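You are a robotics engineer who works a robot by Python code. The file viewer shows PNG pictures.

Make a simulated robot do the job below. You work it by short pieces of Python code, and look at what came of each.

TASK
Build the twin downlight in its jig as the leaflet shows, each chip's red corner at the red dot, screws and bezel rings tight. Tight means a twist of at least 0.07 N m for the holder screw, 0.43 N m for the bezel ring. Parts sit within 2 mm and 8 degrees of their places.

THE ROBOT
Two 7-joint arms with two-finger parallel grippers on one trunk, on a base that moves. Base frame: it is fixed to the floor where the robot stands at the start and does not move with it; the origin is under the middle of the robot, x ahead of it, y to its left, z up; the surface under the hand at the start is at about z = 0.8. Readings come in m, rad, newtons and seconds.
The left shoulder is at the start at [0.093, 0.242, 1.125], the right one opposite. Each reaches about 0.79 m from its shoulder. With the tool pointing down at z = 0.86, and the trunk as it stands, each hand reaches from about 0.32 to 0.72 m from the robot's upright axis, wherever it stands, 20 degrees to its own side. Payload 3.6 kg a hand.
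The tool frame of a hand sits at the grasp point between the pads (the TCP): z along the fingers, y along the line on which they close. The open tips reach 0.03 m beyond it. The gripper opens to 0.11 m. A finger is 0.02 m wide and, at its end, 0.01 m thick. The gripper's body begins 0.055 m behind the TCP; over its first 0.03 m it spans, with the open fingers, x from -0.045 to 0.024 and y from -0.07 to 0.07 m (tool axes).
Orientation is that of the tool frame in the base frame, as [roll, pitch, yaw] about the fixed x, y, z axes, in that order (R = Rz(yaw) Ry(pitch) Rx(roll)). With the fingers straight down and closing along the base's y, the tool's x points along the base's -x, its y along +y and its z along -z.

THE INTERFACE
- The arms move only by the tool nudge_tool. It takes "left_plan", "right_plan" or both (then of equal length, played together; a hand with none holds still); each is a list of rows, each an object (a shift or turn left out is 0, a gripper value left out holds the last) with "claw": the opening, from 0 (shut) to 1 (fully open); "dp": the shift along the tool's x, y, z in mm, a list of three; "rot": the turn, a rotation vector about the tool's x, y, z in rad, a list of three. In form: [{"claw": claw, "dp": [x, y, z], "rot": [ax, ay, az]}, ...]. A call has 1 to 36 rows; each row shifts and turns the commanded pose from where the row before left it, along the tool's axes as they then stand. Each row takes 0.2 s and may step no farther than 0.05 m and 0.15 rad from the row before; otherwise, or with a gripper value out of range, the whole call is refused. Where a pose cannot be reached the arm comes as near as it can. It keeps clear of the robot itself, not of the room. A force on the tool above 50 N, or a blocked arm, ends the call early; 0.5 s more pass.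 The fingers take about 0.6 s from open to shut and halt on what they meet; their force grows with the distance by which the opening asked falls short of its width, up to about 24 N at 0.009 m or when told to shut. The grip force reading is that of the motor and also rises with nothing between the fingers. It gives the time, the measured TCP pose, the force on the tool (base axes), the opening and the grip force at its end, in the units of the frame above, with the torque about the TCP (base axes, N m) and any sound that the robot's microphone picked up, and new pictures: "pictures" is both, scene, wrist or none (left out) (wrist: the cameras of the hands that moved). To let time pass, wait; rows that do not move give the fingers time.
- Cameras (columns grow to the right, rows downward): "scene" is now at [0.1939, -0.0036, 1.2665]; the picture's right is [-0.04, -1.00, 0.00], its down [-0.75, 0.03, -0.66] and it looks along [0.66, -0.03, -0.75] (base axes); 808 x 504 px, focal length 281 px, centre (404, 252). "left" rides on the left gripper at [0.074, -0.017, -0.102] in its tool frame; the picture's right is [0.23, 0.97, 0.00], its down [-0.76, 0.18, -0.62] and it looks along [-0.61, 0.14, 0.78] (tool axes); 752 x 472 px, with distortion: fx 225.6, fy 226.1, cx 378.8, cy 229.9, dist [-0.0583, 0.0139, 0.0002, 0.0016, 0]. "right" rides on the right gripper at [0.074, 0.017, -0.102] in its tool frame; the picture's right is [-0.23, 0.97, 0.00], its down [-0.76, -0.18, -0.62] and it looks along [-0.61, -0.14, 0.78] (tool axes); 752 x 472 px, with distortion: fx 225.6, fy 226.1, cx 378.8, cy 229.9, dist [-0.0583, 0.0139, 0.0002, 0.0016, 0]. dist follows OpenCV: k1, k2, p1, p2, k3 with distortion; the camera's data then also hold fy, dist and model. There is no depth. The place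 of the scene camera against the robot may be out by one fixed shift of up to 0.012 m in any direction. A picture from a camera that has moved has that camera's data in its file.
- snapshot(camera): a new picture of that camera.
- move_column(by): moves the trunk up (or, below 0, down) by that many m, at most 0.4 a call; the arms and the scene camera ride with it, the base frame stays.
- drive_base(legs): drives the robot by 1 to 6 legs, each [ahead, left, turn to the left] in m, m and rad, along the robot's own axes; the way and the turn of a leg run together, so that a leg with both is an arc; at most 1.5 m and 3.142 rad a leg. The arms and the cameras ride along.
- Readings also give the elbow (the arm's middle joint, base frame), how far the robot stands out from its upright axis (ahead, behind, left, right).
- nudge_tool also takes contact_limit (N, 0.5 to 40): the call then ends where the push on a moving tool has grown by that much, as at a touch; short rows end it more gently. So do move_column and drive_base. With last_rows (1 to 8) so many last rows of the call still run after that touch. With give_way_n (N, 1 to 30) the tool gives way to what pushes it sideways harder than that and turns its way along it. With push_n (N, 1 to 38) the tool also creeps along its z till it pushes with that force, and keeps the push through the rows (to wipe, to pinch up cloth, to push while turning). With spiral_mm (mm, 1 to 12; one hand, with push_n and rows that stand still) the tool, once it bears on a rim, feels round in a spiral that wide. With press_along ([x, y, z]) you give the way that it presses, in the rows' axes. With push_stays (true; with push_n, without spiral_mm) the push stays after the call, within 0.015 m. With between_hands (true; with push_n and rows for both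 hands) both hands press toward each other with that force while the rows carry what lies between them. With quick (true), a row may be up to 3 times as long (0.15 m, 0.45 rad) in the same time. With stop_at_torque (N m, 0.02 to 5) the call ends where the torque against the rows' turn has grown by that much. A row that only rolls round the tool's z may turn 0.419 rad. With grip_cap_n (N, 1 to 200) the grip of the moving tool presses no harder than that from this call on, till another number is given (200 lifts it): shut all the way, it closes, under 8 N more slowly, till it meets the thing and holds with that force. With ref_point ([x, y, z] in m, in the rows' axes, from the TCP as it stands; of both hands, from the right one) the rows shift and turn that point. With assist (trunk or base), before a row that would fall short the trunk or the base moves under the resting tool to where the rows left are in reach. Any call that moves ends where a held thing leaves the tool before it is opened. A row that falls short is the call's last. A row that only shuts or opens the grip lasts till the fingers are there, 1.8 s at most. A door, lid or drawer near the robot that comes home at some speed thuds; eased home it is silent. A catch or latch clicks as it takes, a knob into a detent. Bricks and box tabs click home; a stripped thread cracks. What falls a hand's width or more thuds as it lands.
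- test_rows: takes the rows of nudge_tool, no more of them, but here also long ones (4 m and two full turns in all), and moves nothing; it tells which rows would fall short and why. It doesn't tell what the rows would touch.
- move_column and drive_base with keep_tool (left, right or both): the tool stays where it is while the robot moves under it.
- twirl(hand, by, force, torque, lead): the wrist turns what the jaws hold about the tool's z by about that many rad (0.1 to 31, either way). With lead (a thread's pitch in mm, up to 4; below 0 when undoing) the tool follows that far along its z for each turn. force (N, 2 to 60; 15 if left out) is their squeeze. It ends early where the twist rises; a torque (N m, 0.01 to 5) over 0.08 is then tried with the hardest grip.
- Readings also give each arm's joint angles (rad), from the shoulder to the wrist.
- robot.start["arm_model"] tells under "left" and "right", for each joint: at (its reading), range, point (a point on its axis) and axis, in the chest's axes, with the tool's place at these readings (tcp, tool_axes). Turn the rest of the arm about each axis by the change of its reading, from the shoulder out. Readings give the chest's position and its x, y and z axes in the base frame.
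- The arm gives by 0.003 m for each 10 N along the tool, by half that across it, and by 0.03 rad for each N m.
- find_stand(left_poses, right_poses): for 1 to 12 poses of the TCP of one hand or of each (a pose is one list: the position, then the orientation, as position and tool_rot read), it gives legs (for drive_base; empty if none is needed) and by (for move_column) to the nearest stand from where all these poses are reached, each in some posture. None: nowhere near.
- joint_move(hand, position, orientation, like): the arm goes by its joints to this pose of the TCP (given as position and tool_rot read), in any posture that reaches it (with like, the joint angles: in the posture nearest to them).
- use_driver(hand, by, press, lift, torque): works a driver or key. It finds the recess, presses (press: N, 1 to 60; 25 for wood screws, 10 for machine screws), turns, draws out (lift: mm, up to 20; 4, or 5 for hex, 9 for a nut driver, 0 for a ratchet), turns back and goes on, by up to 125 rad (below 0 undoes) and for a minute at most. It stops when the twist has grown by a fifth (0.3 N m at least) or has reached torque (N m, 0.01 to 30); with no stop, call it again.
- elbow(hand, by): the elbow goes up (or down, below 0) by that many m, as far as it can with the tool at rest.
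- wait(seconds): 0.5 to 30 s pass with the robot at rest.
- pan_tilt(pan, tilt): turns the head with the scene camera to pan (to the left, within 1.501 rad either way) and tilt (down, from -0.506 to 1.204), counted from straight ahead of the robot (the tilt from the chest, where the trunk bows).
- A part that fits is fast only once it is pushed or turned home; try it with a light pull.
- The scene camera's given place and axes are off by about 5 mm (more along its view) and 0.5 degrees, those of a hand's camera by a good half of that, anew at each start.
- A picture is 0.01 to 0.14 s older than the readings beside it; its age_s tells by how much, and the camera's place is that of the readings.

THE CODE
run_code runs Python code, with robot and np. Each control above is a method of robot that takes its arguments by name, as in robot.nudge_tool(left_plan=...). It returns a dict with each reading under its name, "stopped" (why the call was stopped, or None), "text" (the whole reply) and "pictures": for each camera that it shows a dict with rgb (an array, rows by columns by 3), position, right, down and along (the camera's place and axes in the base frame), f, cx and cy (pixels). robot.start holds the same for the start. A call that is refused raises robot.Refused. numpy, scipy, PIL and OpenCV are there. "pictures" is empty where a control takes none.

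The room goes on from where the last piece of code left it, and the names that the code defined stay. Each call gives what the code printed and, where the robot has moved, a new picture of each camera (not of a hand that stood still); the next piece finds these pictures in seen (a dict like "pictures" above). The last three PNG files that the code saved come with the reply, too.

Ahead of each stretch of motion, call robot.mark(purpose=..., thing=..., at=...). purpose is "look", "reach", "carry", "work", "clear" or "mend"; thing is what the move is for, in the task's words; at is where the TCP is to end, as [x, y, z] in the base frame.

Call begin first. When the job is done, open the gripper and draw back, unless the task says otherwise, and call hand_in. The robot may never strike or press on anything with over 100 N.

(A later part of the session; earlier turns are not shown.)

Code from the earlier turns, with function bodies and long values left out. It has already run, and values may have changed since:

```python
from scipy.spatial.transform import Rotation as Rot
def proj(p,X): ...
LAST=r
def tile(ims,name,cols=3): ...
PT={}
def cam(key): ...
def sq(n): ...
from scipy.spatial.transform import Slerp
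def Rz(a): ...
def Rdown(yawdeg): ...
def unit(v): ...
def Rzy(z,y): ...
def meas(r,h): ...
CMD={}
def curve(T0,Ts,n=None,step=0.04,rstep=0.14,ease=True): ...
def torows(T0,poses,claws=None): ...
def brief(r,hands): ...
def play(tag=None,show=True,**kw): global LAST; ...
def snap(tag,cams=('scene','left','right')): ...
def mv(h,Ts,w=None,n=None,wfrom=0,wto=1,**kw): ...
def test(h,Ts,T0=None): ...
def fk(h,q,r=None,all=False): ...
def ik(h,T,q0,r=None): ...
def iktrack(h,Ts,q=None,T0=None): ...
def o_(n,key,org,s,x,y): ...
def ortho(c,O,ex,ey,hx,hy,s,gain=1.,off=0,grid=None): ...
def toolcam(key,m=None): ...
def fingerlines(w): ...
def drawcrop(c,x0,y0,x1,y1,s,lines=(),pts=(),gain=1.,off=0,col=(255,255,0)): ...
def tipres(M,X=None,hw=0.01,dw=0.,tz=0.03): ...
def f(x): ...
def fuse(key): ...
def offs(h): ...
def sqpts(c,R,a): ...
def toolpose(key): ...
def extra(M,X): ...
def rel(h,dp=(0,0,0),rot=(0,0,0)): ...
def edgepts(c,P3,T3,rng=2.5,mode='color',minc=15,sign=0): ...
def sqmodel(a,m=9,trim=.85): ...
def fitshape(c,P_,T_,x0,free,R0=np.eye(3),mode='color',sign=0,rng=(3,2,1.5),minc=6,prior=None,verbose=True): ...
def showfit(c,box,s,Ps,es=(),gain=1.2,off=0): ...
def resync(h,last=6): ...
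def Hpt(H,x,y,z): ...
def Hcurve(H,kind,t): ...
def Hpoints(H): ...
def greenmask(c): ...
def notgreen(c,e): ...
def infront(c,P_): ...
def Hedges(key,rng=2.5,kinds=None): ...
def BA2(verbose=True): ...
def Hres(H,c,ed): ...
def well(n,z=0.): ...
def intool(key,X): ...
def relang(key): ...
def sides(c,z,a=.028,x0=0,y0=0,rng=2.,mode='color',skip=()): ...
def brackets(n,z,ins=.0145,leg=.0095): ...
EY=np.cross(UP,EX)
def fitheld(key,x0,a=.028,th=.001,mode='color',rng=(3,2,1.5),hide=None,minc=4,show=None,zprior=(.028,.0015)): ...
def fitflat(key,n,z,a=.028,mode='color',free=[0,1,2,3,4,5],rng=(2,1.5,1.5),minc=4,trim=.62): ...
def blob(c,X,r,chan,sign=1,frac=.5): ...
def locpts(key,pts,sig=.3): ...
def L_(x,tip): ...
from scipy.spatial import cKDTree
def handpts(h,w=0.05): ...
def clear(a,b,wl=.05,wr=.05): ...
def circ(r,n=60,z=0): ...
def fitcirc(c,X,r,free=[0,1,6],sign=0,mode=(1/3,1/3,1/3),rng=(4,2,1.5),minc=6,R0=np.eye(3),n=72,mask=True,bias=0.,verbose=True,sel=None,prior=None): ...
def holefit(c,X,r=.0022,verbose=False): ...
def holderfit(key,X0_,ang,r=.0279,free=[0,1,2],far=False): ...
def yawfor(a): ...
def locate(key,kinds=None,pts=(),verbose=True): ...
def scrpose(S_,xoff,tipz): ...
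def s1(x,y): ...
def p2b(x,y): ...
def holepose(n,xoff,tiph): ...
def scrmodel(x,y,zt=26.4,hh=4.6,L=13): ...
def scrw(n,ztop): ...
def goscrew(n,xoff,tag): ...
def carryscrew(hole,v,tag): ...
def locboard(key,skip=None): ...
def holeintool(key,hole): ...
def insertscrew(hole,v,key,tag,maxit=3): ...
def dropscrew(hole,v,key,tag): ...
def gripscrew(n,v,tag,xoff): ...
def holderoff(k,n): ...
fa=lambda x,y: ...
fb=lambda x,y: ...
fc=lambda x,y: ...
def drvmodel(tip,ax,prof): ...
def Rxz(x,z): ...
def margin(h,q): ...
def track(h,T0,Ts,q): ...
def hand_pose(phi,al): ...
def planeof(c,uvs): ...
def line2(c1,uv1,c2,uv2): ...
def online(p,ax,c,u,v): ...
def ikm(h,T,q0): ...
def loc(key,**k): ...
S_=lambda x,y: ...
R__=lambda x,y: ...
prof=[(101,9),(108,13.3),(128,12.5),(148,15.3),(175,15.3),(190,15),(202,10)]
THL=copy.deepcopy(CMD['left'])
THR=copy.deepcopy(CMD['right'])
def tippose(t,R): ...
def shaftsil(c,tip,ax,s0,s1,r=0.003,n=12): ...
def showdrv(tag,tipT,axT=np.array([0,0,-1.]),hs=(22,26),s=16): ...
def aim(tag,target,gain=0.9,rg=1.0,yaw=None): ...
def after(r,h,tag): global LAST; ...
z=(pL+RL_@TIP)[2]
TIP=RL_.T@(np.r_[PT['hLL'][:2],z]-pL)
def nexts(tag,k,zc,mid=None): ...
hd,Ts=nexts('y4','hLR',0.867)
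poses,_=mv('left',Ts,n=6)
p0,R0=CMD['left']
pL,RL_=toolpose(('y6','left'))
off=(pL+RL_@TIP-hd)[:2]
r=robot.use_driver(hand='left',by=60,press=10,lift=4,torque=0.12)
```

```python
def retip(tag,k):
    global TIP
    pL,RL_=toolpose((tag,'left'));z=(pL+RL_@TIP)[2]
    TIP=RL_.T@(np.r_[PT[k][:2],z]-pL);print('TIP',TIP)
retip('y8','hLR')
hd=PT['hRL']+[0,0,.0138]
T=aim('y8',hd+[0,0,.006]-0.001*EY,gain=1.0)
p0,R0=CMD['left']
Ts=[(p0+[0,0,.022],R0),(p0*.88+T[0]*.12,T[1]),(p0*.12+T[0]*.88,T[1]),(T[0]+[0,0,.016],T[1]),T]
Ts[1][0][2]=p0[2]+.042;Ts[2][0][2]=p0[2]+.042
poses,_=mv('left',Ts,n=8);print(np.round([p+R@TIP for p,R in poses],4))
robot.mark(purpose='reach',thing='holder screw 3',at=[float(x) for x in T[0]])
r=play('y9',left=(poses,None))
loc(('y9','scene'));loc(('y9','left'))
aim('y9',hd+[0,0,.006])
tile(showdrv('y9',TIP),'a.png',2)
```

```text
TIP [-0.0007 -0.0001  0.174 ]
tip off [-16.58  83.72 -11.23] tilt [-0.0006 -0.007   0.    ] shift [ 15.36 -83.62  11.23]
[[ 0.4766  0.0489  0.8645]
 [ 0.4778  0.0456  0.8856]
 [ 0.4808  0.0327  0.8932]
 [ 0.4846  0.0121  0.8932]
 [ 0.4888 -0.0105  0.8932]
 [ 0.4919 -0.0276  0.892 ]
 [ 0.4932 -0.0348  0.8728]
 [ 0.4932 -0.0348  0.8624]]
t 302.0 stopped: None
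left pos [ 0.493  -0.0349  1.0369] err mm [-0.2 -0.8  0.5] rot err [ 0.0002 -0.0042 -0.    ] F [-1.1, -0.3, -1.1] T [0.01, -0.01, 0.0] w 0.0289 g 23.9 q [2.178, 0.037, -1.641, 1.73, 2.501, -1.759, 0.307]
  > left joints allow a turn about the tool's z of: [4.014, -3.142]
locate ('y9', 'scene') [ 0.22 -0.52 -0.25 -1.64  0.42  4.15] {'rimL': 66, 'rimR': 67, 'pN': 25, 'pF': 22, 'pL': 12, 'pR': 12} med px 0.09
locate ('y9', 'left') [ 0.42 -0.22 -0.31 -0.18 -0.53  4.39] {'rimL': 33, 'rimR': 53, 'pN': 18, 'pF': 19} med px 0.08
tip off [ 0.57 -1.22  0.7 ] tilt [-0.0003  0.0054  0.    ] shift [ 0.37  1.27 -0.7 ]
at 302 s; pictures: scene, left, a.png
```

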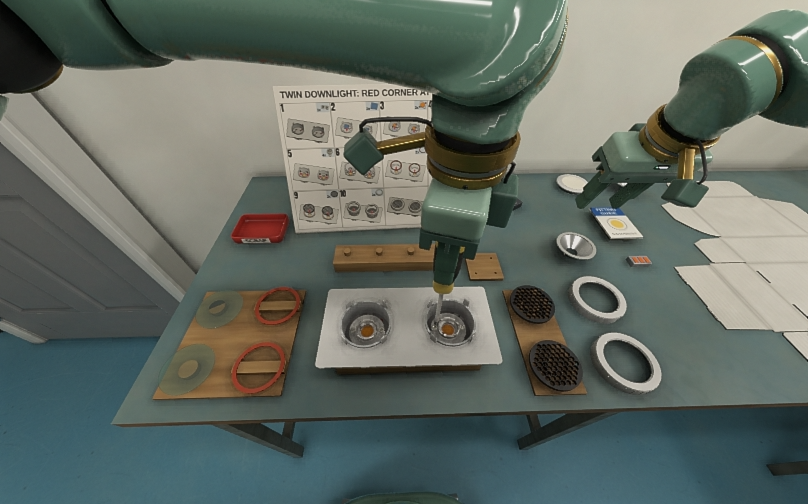

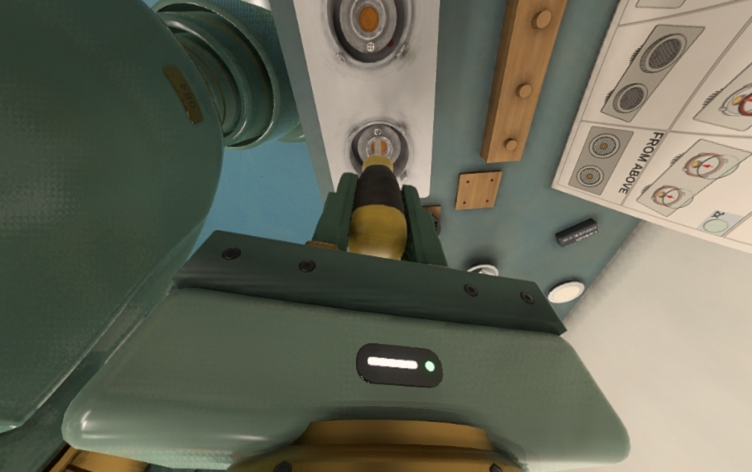

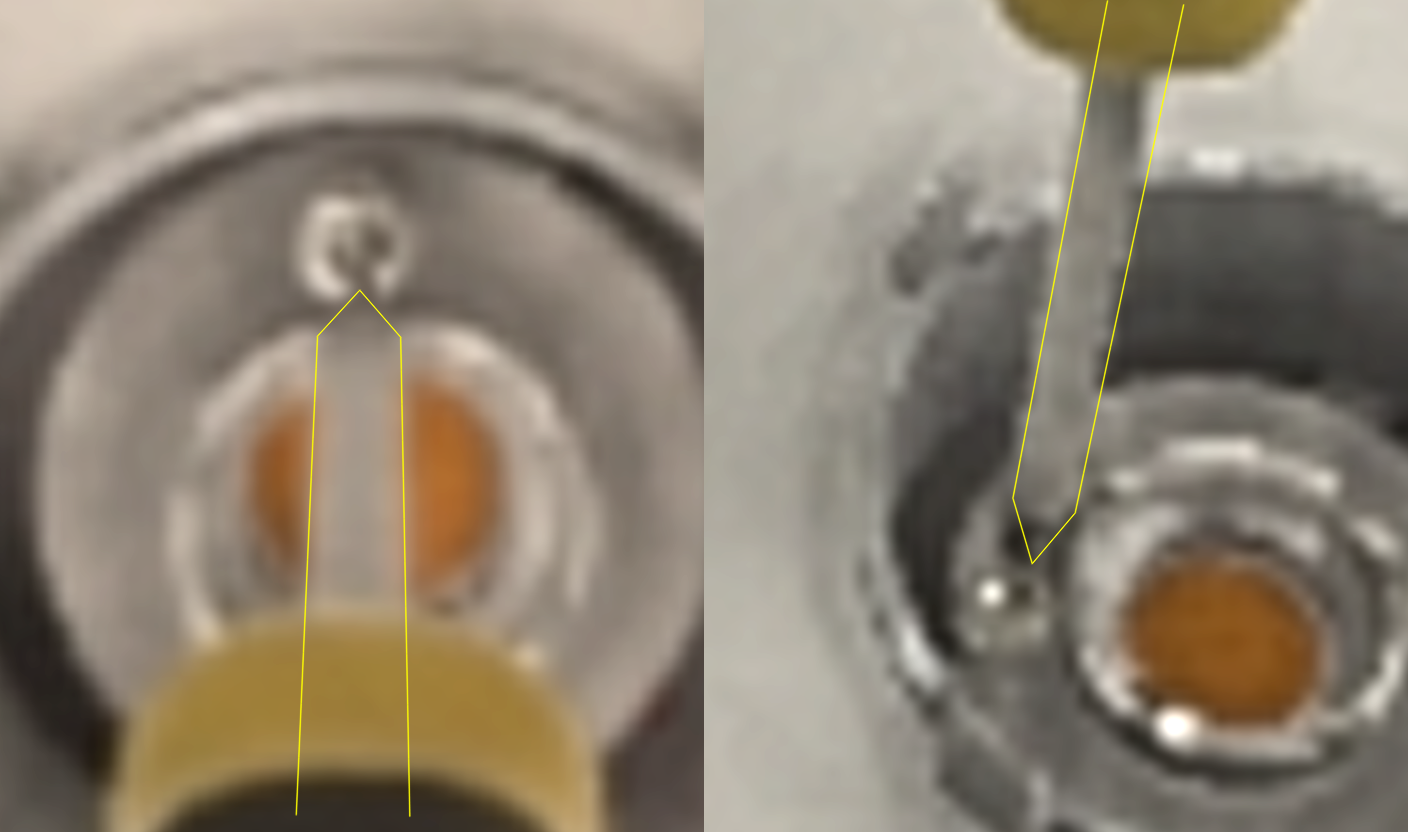

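```python
robot.mark(purpose='work',thing='holder screw 3',at=[float(x) for x in CMD['left'][0]-[0,0,.011]])
r=robot.use_driver(hand='left',by=60,press=10,lift=4,torque=0.12)
after(r,'left','z1')
loc(('z1','scene'));loc(('z1','left'))
aim('z1',hd+[0,0,.0])
tile(showdrv('z1',TIP),'a.png',2)
```

```text
t 360.3 stopped: None
left pos [ 0.4938 -0.0322  1.0331] err mm [0. 0. 0.] rot err [0. 0. 0.] F [-0.9, -0.1, -0.5] T [0.02, 0.0, -0.02] w 0.0289 g 24.0 q [1.646, -0.045, -1.152, 1.74, 2.637, -2.684, -2.37]
  > turned: 17.61
locate ('z1', 'scene') [ 0.19 -1.09 -0.23 -1.02  0.29  4.89] {'rimL': 65, 'rimR': 63, 'pN': 25, 'pF': 22, 'pL': 12, 'pR': 12} med px 0.1
locate ('z1', 'left') [ 0.03 -0.39 -1.   -0.73  0.08  4.4 ] {'rimL': 4, 'rimR': 62, 'pN': 25, 'pF': 12, 'pR': 11} med px 0.05
tip off [1.61 2.3  1.03] tilt [ 0.0027  0.0058 -0.    ] shift [-0.6  -2.78 -1.02]
at 360 s; pictures: scene, left, a.png
```

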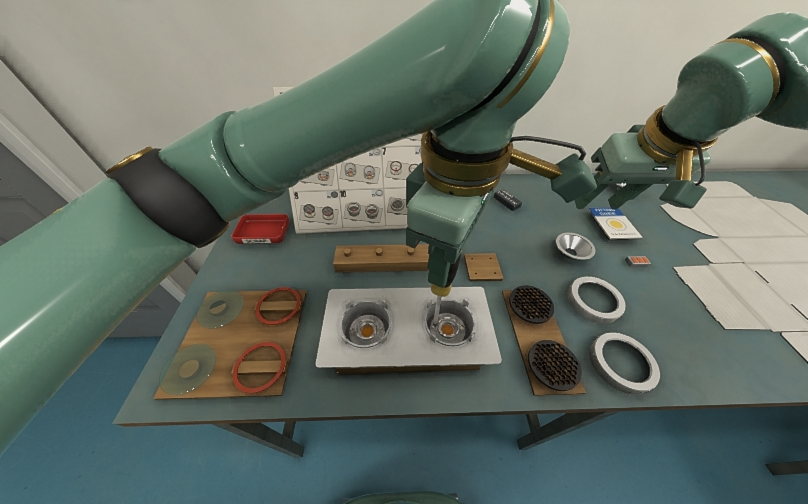

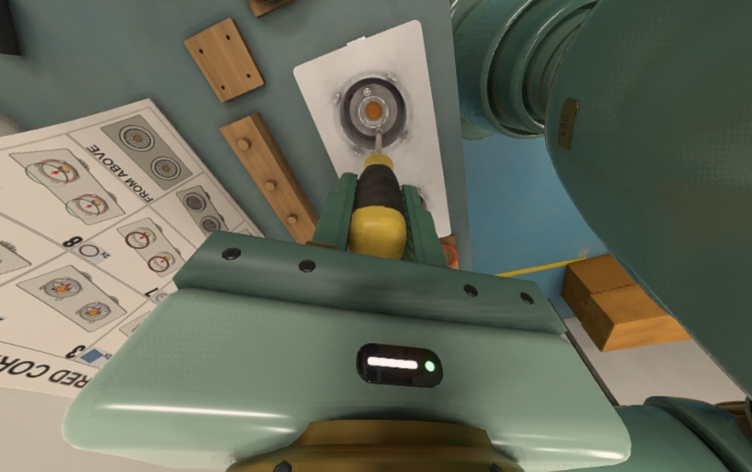

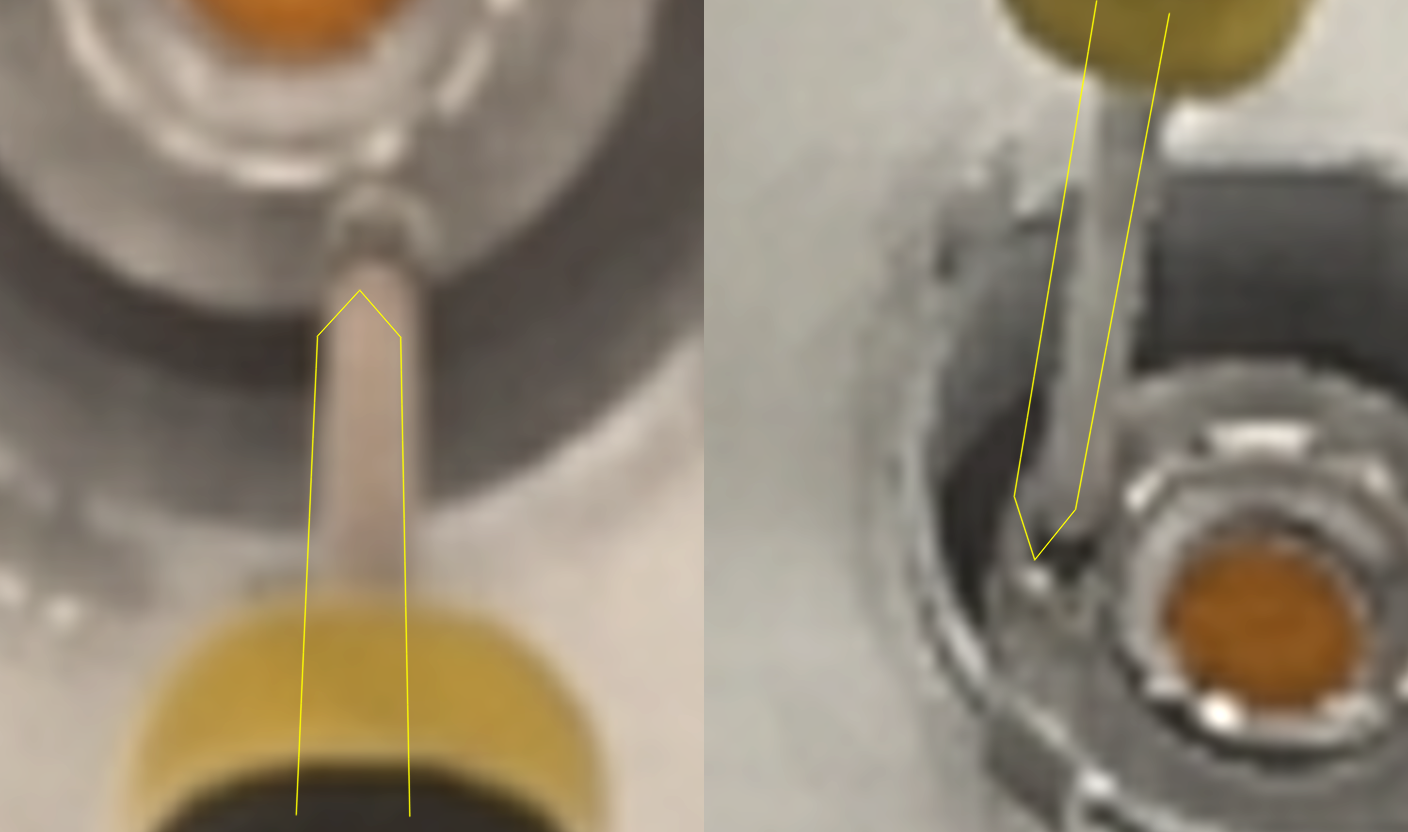

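```python
r=robot.use_driver(hand='left',by=60,press=10,lift=4,torque=0.12)
after(r,'left','z2')
loc(('z2','scene'));loc(('z2','left'))
aim('z2',hd+[0,0,.0]);retip('z2','hRL')
tile(showdrv('z2',TIP),'a.png',2)
```

```text
t 390.9 stopped: the twist has grown
left pos [ 0.4908 -0.0352  1.0249] err mm [0. 0. 0.] rot err [0. 0. 0.] F [-0.3, 0.2, -0.2] T [-0.01, -0.02, -0.05] w 0.0289 g 24.5 q [2.33, 0.01, -1.829, 1.749, 2.527, -1.492, 1.124]
  > turned: 10.071
  > stopped: the twist has grown
locate ('z2', 'scene') [ 0.46  0.02 -0.68 -0.37  0.27  0.17] {'rimL': 64, 'rimR': 59, 'pN': 25, 'pF': 20, 'pL': 12, 'pR': 12} med px 0.11
locate ('z2', 'left') [ 0.45  0.21 -0.39 -0.64  0.16  0.61] {'rimL': 65, 'rimR': 43, 'pN': 18, 'pF': 17, 'pL': 7, 'pR': 8} med px 0.06
tip off [ 1.55 -1.69 -5.47] tilt [ 0.0071  0.0088 -0.    ] shift [-0.03  0.46  5.48]
TIP [0.0015 0.0002 0.174 ]
at 391 s; pictures: scene, left, a.png
```

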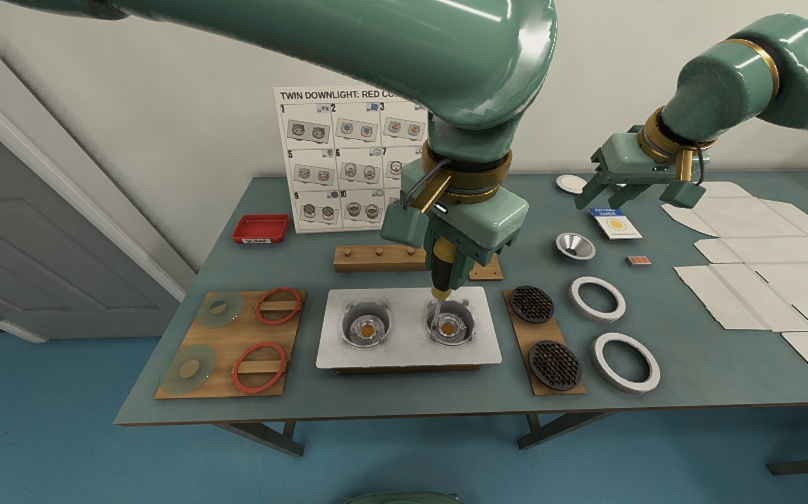

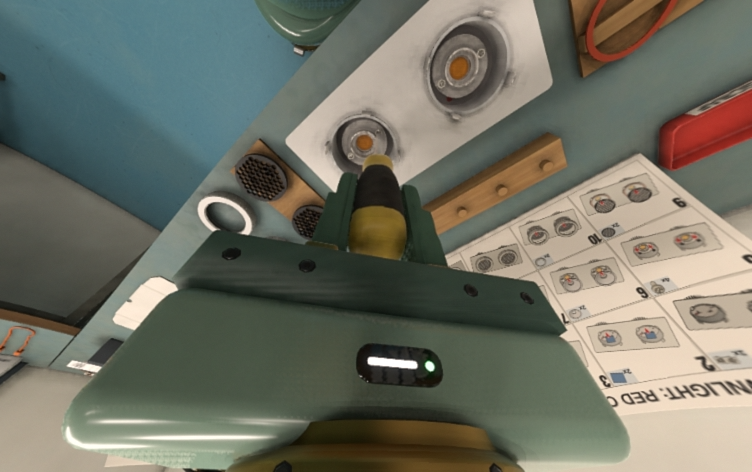

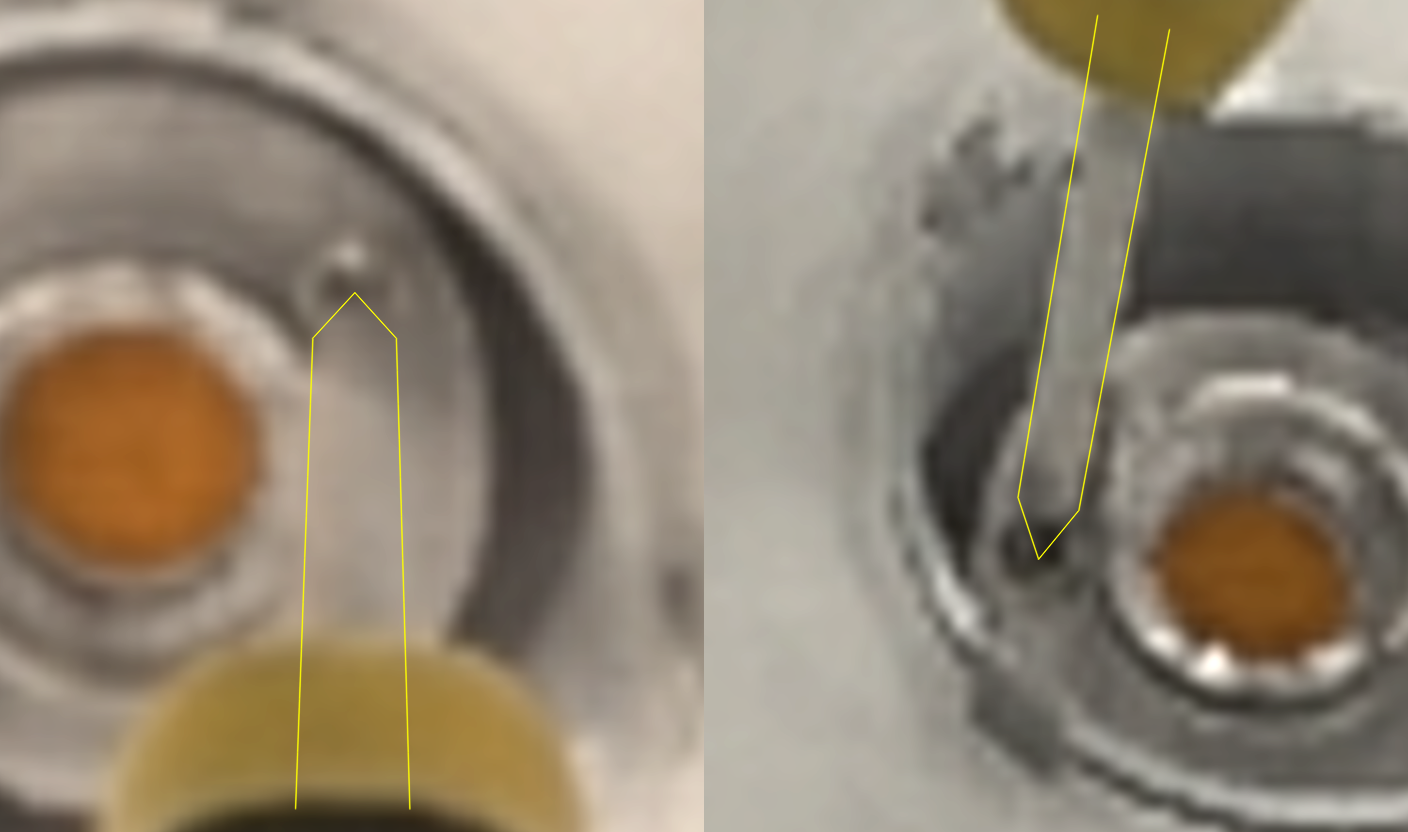

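```python
hd,Ts=nexts('z2','hRR',0.867)
Ts[-1]=(Ts[-1][0]-0.0006*EY,Ts[-1][1])
poses,_=mv('left',Ts,n=6);print(np.round([p+R@TIP for p,R in poses],4))
robot.mark(purpose='reach',thing='holder screw 4',at=[float(x) for x in Ts[-1][0]])
r=play('z3',left=(poses,None))
loc(('z3','scene'));loc(('z3','left'))
aim('z3',hd+[0,0,.006])
tile(showdrv('z3',TIP),'a.png',2)
```

```text
tip off [ -8.57  43.27 -11.47] tilt [ 0.0071  0.0088 -0.    ] shift [ 10.09 -44.51  11.46]
[[ 0.4912 -0.0351  0.8588]
 [ 0.4915 -0.0412  0.8661]
 [ 0.4937 -0.0518  0.8664]
 [ 0.4963 -0.0632  0.8664]
 [ 0.4987 -0.0739  0.8652]
 [ 0.4998 -0.0789  0.8624]]
t 392.6 stopped: None
left pos [ 0.5028 -0.0783  1.0356] err mm [ 1.8  2.  -0.8] rot err [-0.0065 -0.0015  0.001 ] F [0.1, 0.4, -1.1] T [0.01, -0.01, 0.01] w 0.0289 g 23.7 q [2.327, -0.126, -1.803, 1.564, 2.604, -1.555, 1.11]
  > left joints allow a turn about the tool's z of: [5.061, -2.094]
locate ('z3', 'scene') [ 0.3  -0.11 -0.32 -0.27  1.1  -1.27] {'rimL': 64, 'rimR': 62, 'pN': 25, 'pF': 23, 'pL': 12, 'pR': 12} med px 0.09
locate ('z3', 'left') [ 0.49  0.39 -0.24 -1.64  0.09 -1.77] {'rimL': 46, 'rimR': 62, 'pN': 14, 'pF': 23, 'pL': 4, 'pR': 8} med px 0.07
tip off [ 0.68 -0.16 -0.59] tilt [ 0.008  -0.0003  0.    ] shift [-0.73 -1.23  0.59]
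at 393 s; pictures: scene, left, a.png
```

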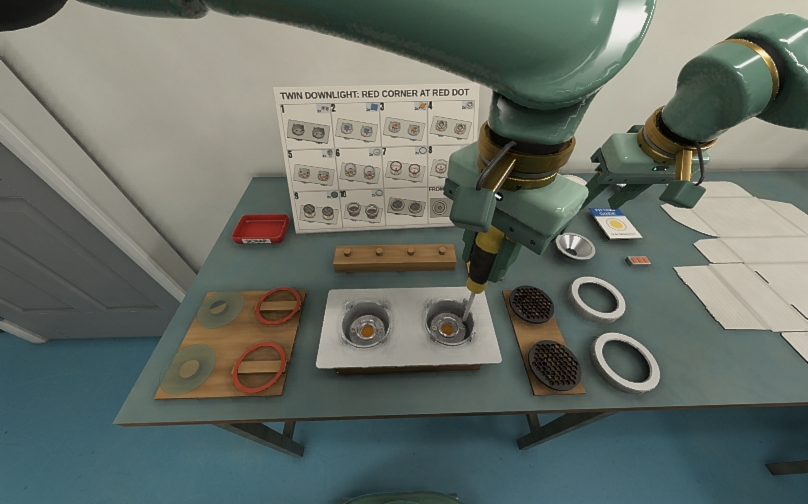

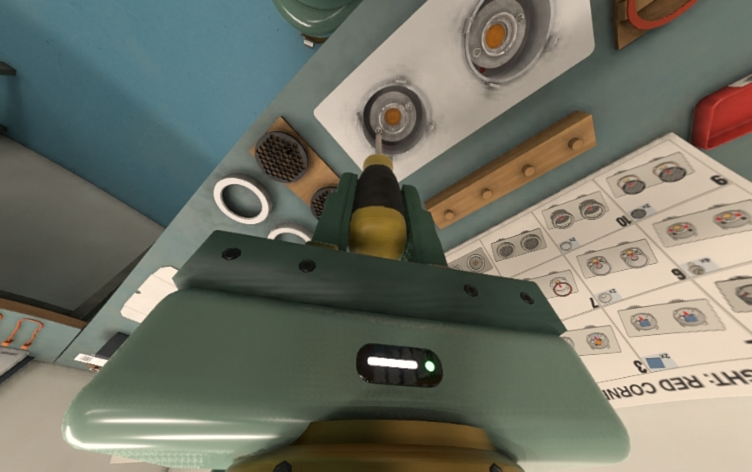

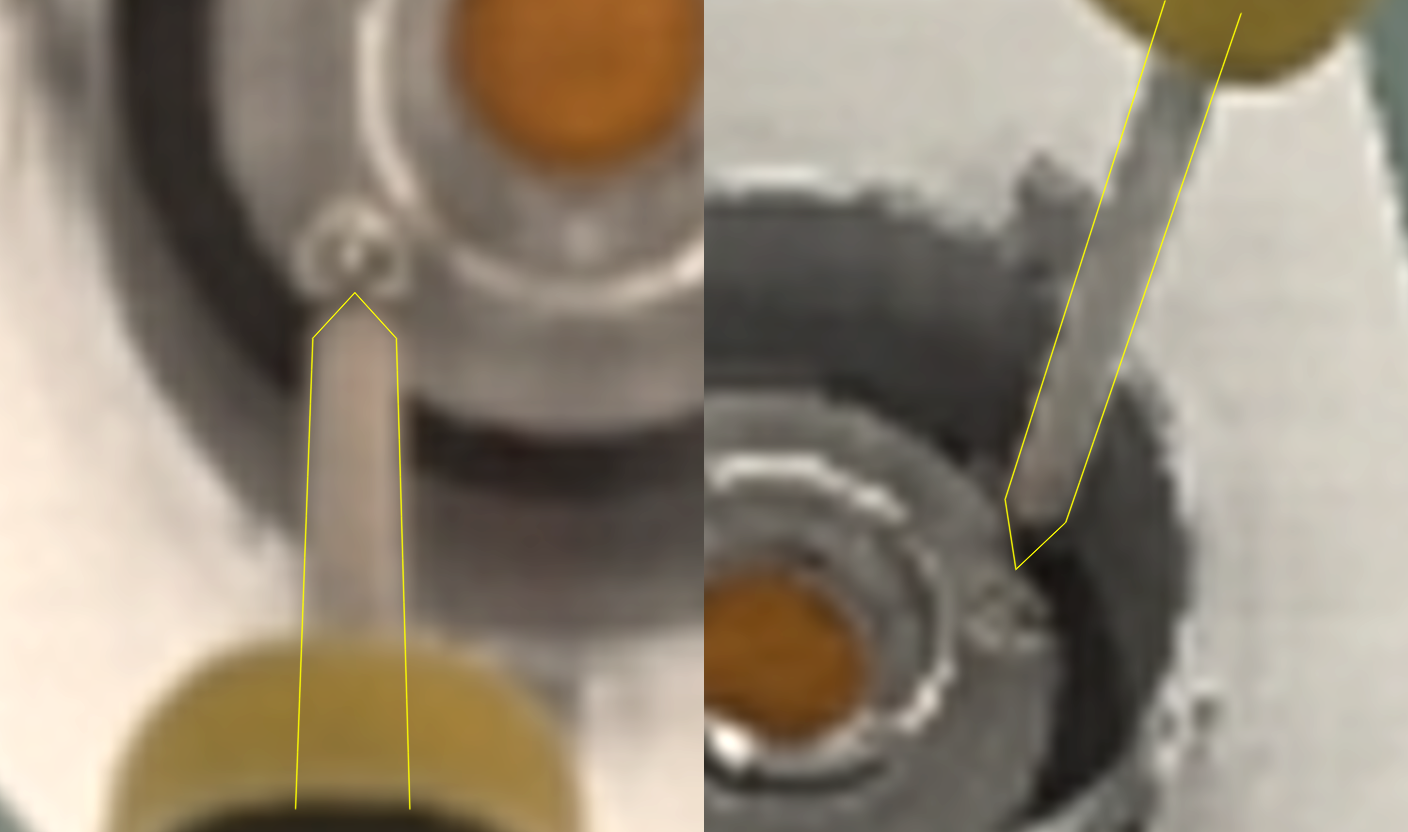

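```python
robot.mark(purpose='work',thing='holder screw 4',at=[float(x) for x in CMD['left'][0]-[0,0,.011]])
r=robot.use_driver(hand='left',by=60,press=10,lift=4,torque=0.12)
after(r,'left','z4')
loc(('z4','scene'));loc(('z4','left'))
aim('z4',hd+[0,0,.0])
tile(showdrv('z4',TIP),'a.png',2)
```

```text
t 452.7 stopped: None
left pos [ 0.5013 -0.0771  1.0324] err mm [0. 0. 0.] rot err [0. 0. 0.] F [1.0, -0.3, -0.5] T [0.0, -0.02, -0.01] w 0.0289 g 23.8 q [1.613, -0.202, -1.126, 1.581, 2.637, -2.813, -2.124]
  > turned: 16.72
locate ('z4', 'scene') [ 0.18 -0.01 -0.25 -0.3   1.2  -2.32] {'rimL': 65, 'rimR': 63, 'pN': 25, 'pF': 23, 'pL': 12, 'pR': 11} med px 0.08
locate ('z4', 'left') [-0.78  0.6  -1.65 -0.01  0.89 -1.24] {'rimR': 54, 'pN': 16, 'pF': 9, 'pR': 12} med px 0.07
tip off [ 1.25  1.42 -0.03] tilt [-0.0059  0.0128  0.    ] shift [ 0.98 -0.39  0.03]
at 453 s; pictures: scene, left, a.png
```

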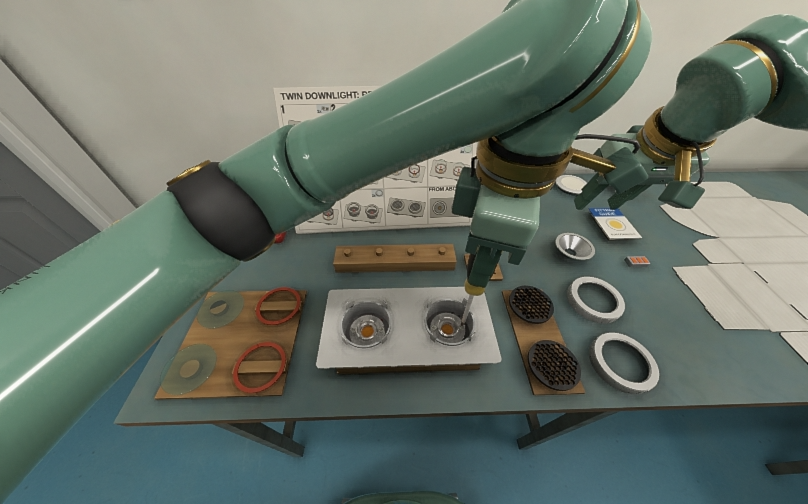

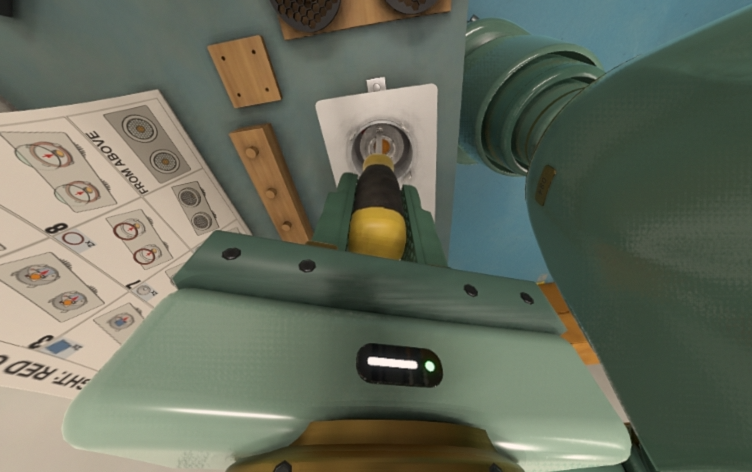

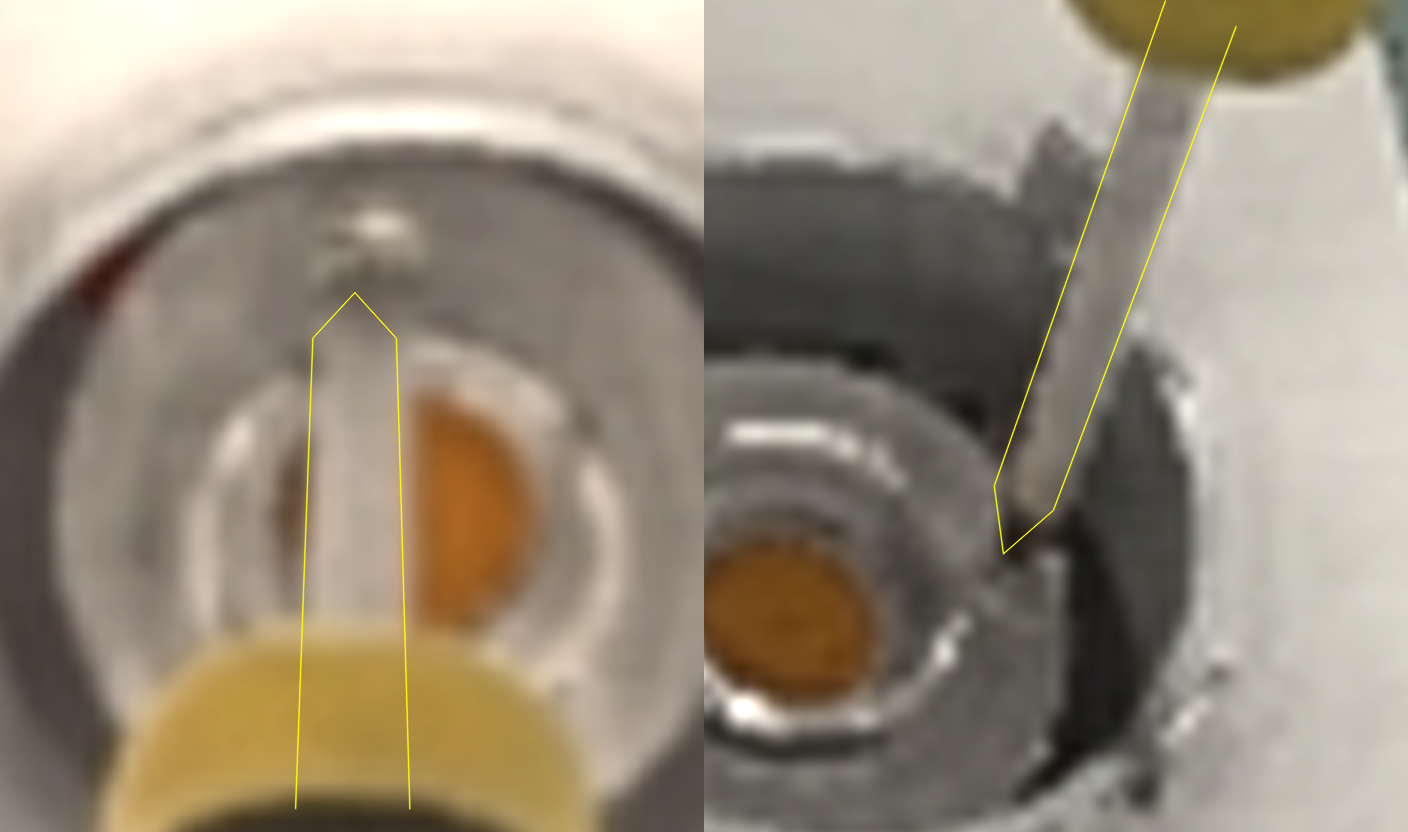

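```python
r=robot.use_driver(hand='left',by=60,press=10,lift=4,torque=0.12)
after(r,'left','z5')
loc(('z5','scene'));loc(('z5','left'))
aim('z5',hd+[0,0,.0]);retip('z5','hRR')
tile(showdrv('z5',TIP),'a.png',2)
```

```text
t 473.0 stopped: the twist has grown
left pos [ 0.503  -0.0761  1.0273] err mm [0. 0. 0.] rot err [0. 0. 0.] F [0.5, -0.4, -0.7] T [0.05, 0.0, -0.01] w 0.0289 g 24.2 q [1.763, -0.136, -1.3, 1.567, 2.435, -2.33, -0.829]
  > turned: 7.487
  > stopped: the twist has grown
locate ('z5', 'scene') [ 0.31 -0.28 -0.22  0.21  1.22 -1.06] {'rimL': 64, 'rimR': 62, 'pN': 25, 'pF': 22, 'pL': 12, 'pR': 11} med px 0.1
locate ('z5', 'left') [-0.38 -0.31 -1.72 -0.25 -0.51 -1.18] {'rimL': 64, 'rimR': 57, 'pN': 15, 'pF': 25, 'pL': 12, 'pR': 12} med px 0.08
tip off [ 0.45  0.32 -5.71] tilt [ 0.0033 -0.0112  0.    ] shift [-2.4 -0.9  5.7]
TIP [0.0011 0.0006 0.174 ]
at 473 s; pictures: scene, left, a.png
```

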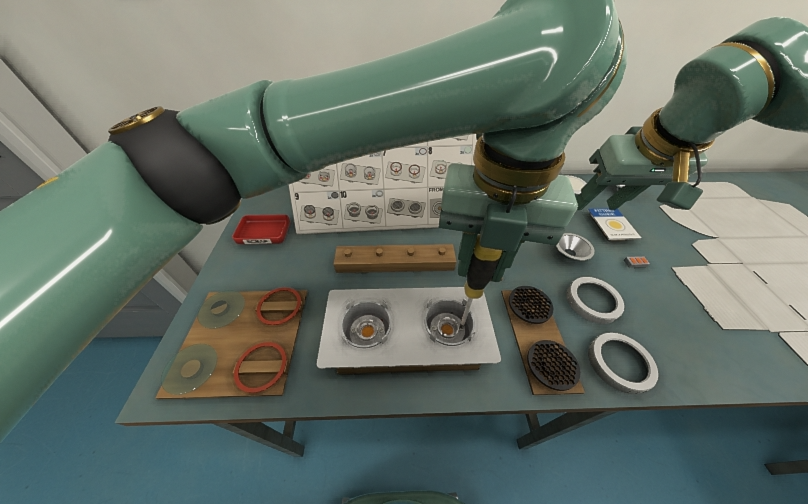

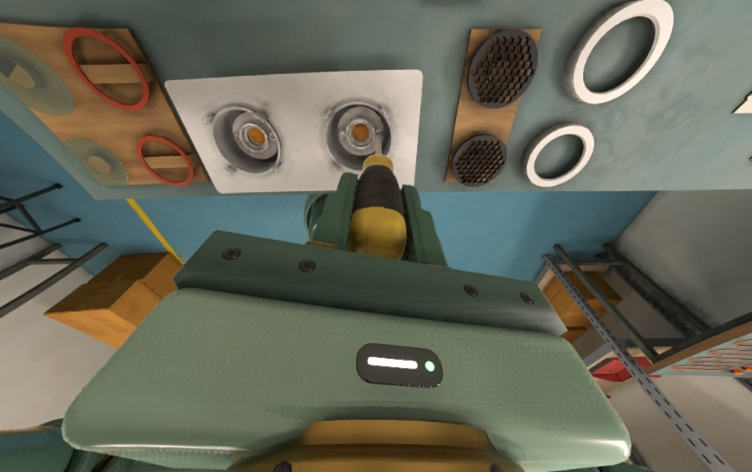

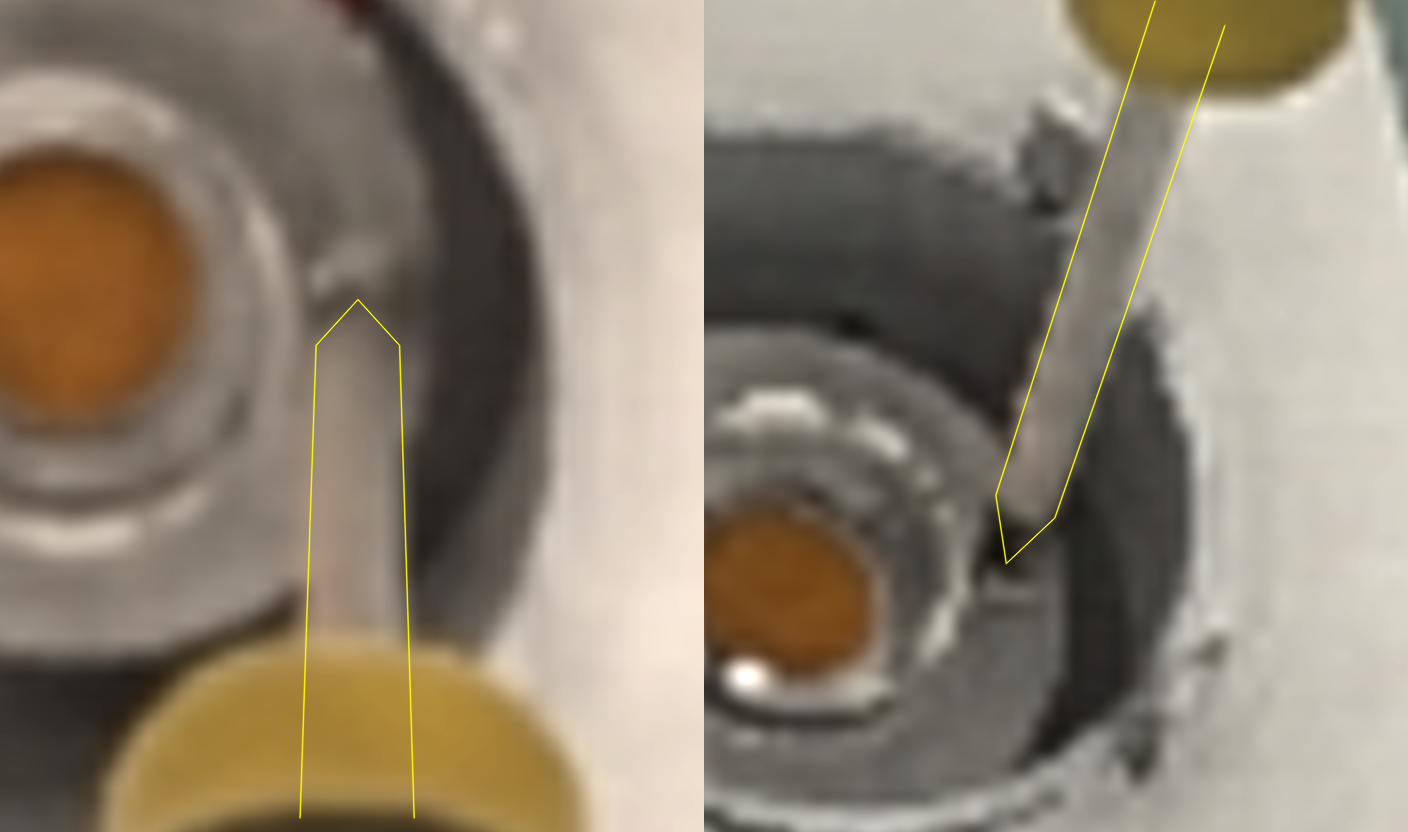

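```python
resync('right',last=1) if False else None
print(meas(LAST,'right')[0],CMD['right'][0])
p0,R0=CMD['left'];t0_=p0+R0@TIP;print(np.degrees(np.arctan2(-R0[1,0],-R0[0,0])))
tipH=THL[0]+THL[1]@TIP
qL=np.array(LAST['left_joint angles'])
RLm=THL[1]@np.diag([-1.,-1,1])
for nm,Rf in(('same',THL[1]),('mirror',RLm)):
    sl=Slerp([0,1],Rot.from_matrix([R0,Rf]))
    Ts=[(p0+[0,0,.03],R0),tippose(t0_+[.008,.003,.056],sl(.2).as_matrix()),tippose([.545,-.06,.912],sl(.65).as_matrix()),tippose(tipH,Rf)]
    q,e,m=track('left',CMD['left'],Ts,qL);print(nm,np.round(q,2),e,m)
    poses,_=mv('left',Ts);print(len(poses),robot.test_rows(left_plan=torows(CMD['left'],poses))['text'])
```

```text
[ 0.6903 -0.2769  1.0003] [ 0.69  -0.275  1.   ]
177.1352110243459
same [ 1.51  0.28 -1.    1.32  2.51 -2.03  1.2 ] 0.05262472969183658 0.020000000000000462
23 every row is in reach
mirror [ 1.33  0.13 -0.65  1.33  2.47 -2.44 -1.65] 1.801285634702741e-05 0.27901807120321326
7 every row is in reach
at 473 s; pictures: scene
```

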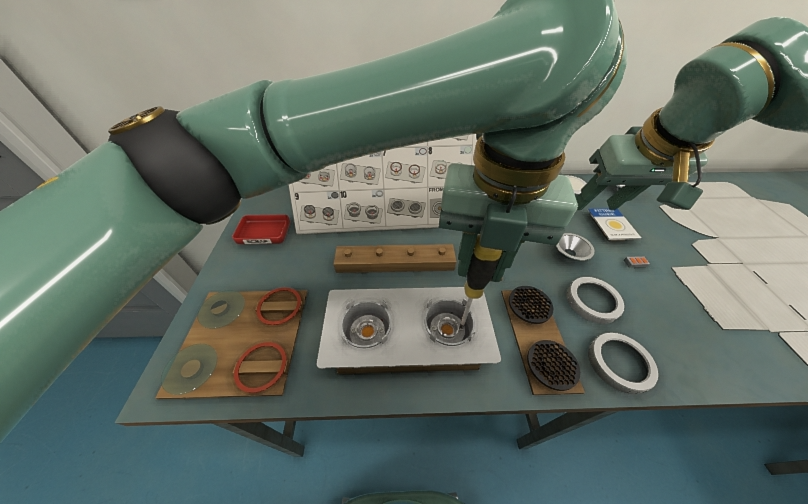

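```python
sl=Slerp([0,1],Rot.from_matrix([R0,RLm]))
TsL=[(p0+[0,0,.03],R0),tippose(t0_+[.008,.003,.056],sl(.15).as_matrix()),tippose([.548,-.06,.912],sl(.65).as_matrix()),tippose(tipH,RLm)]
pl,_=mv('left',TsL,n=10)
PRE=(THR[0]-0.05*THR[1][:,2],THR[1])
pr,_=mv('right',[(np.array([0.625,-0.125,1.035]),hand_pose(52,42)[0]),(THR[0]-0.072*THR[1][:,2]+[.006,-.004,0],THR[1]),PRE],n=11)
pr=[tuple(CMD['right'])]*3+pr;pl=pl+[pl[-1]]*(len(pr)-len(pl))
print(np.round([np.r_[p,p+R@TIP,q] for (p,R),(q,_) in zip(pl,pr)],3))
print(clear(pl,pr,.029,.046))
B=handpts('right',.046)
print([int(1e3*cKDTree(q+B@Q.T).query(p+np.outer(np.linspace(0,1,30),R@TIP))[0].min()) for (p,R),(q,Q) in zip(pl,pr)])
print(robot.test_rows(left_plan=torows(CMD['left'],pl),right_plan=torows(CMD['right'],pr))['text'])
q=iktrack('left',TsL+[(TsL[-1][0]-0.06*RLm[:,2],RLm)])
```

```text
[[ 0.503 -0.076  1.046  0.502 -0.077  0.872  0.69  -0.275  1.   ]
 [ 0.506 -0.07   1.071  0.504 -0.079  0.897  0.69  -0.275  1.   ]
 [ 0.517 -0.051  1.082  0.512 -0.074  0.91   0.69  -0.275  1.   ]
 [ 0.53  -0.033  1.08   0.521 -0.071  0.911  0.685 -0.262  1.005]
 [ 0.544 -0.015  1.077  0.531 -0.067  0.911  0.677 -0.24   1.012]
 [ 0.559  0.003  1.072  0.541 -0.063  0.912  0.668 -0.218  1.018]
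 [ 0.573  0.021  1.065  0.551 -0.059  0.912  0.658 -0.195  1.023]
 [ 0.587  0.037  1.052  0.561 -0.054  0.906  0.647 -0.172  1.028]
 [ 0.602  0.053  1.033  0.57  -0.049  0.896  0.636 -0.147  1.032]
 [ 0.61   0.061  1.023  0.575 -0.046  0.891  0.624 -0.122  1.035]
 [ 0.61   0.061  1.023  0.575 -0.046  0.891  0.607 -0.097  1.038]
 [ 0.61   0.061  1.023  0.575 -0.046  0.891  0.591 -0.07   1.041]
 [ 0.61   0.061  1.023  0.575 -0.046  0.891  0.584 -0.042  1.04 ]
 [ 0.61   0.061  1.023  0.575 -0.046  0.891  0.583 -0.026  1.027]]
[108 115 129 130 128 122 119 116 117  97  75  58  37  24]
[184, 182, 190, 184, 172, 163, 154, 134, 121, 107, 90, 78, 63, 47]
every row is in reach
[ 0.503 -0.076  1.057] [ 1.85 -0.13 -1.28  1.54  2.53 -2.35 -0.83] err 0.0 elbow [0.454 0.197 1.166]
[ 0.515 -0.055  1.082] [ 1.83 -0.05 -1.18  1.56  2.55 -2.36 -0.91] err 0.0 elbow [0.453 0.224 1.161]
[0.569 0.015 1.068] [ 1.52  0.12 -0.87  1.53  2.49 -2.38 -1.3 ] err 0.0 elbow [0.44  0.281 1.075]
[0.61  0.061 1.023] [ 1.33  0.13 -0.65  1.33  2.47 -2.44 -1.65] err 0.0 elbow [0.423 0.286 1.021]
[0.622 0.098 1.068] [ 1.48  0.2  -0.69  1.22  2.65 -2.5  -1.64] err 0.0 elbow [0.43  0.308 1.065]
at 473 s; pictures: scene
```

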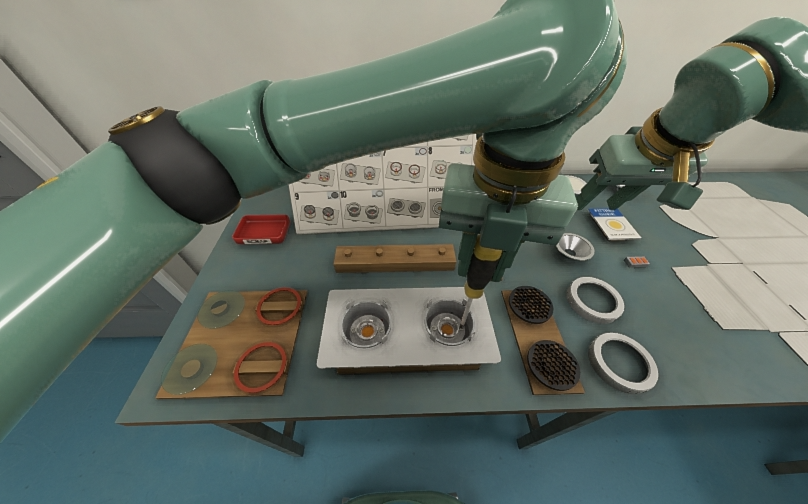

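```python
robot.mark(purpose='carry',thing='screwdriver',at=[float(x) for x in pl[-1][0]])
r=play('z6',left=(pl,None),right=(pr,None))
loc(('z6','scene'));loc(('z6','left'));fuse(('z6','right'))
pL,RL_=toolpose(('z6','left'));tipE=pL+RL_@TIP;axE=unit(RL_@([-.001,0,0]-TIP))
print('neck in right',intool(('z6','right'),tipE+axE*.119),toolpose(('z6','right'))[1].T@axE)
ims=[]
c=cam(('z6','right'));ims.append(drawcrop(c,270,0,480,280,4,lines=drvmodel(tipE,axE,prof),gain=1.2))
c=cam(('z6','scene'));u,v=proj(c,tipE+axE*.11)[0].astype(int);ims.append(drawcrop(c,u-70,v-90,u+90,v+70,7,lines=drvmodel(tipE,axE,prof),gain=1.2))
tile(ims,'a.png',2)
```

```text
t 476.2 stopped: None
left pos [0.6084 0.0596 1.0206] err mm [-1.1 -1.7 -2.1] rot err [ 0.0019 -0.0057  0.0004] F [0.1, 0.5, -1.3] T [0.03, -0.02, 0.03] w 0.0289 g 23.8 q [1.344, 0.141, -0.668, 1.349, 2.473, -2.41, -1.646]
right pos [ 0.582  -0.0268  1.0276] err mm [-1.2 -0.4  0.5] rot err [ 0.0019 -0.0017 -0.0053] F [0.2, -0.3, 0.8] T [-0.01, -0.05, 0.02] w 0.0464 g 0.0 q [1.983, 0.915, -1.728, 2.243, -1.998, 0.778, -2.908]
  > left joints allow a turn about the tool's z of: [1.571, -5.411]
  > right joints allow a turn about the tool's z of: [6.283, -1.222]
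locate ('z6', 'scene') [ 0.51  0.03 -0.07 -0.1   1.66 -1.39] {'rimL': 63, 'rimR': 65, 'pN': 25, 'pF': 25, 'pL': 12, 'pR': 12} med px 0.1
locate ('z6', 'left') [-1.26 -0.41  0.31 -0.39  0.21 -0.62] {'rimL': 15, 'rimR': 26, 'pF': 19, 'pR': 12} med px 0.1
neck in right [ 2.3478  4.2475 72.1154] [-0.9999  0.0123  0.0098]
at 476 s; pictures: scene, right, left
```

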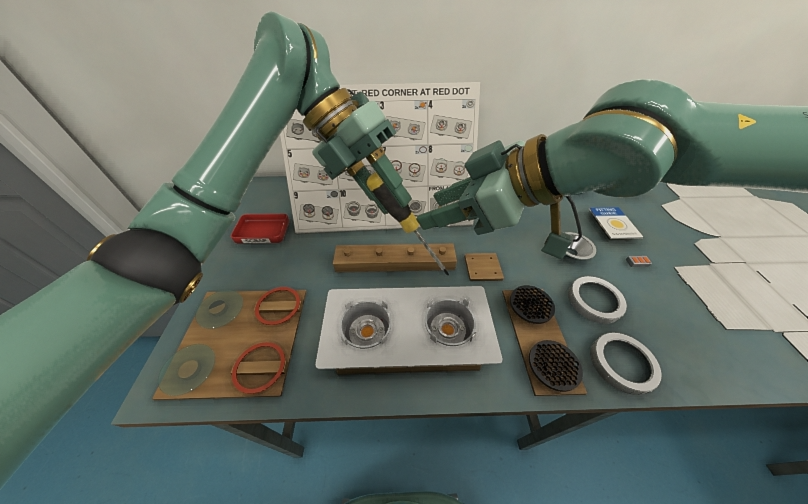

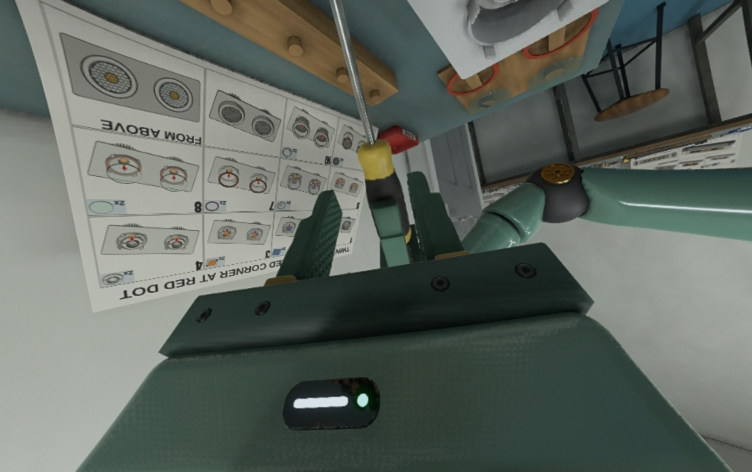

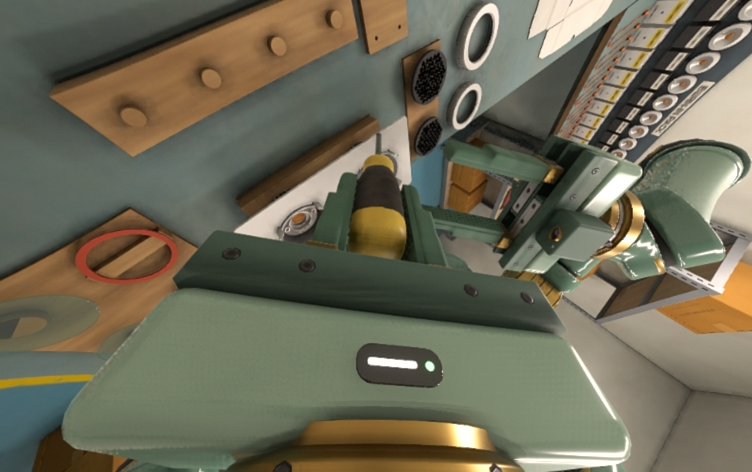

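```python
tile(ims,'z6a.png',2)
```

```text
at 476 s; pictures: none, as the robot has not moved
```

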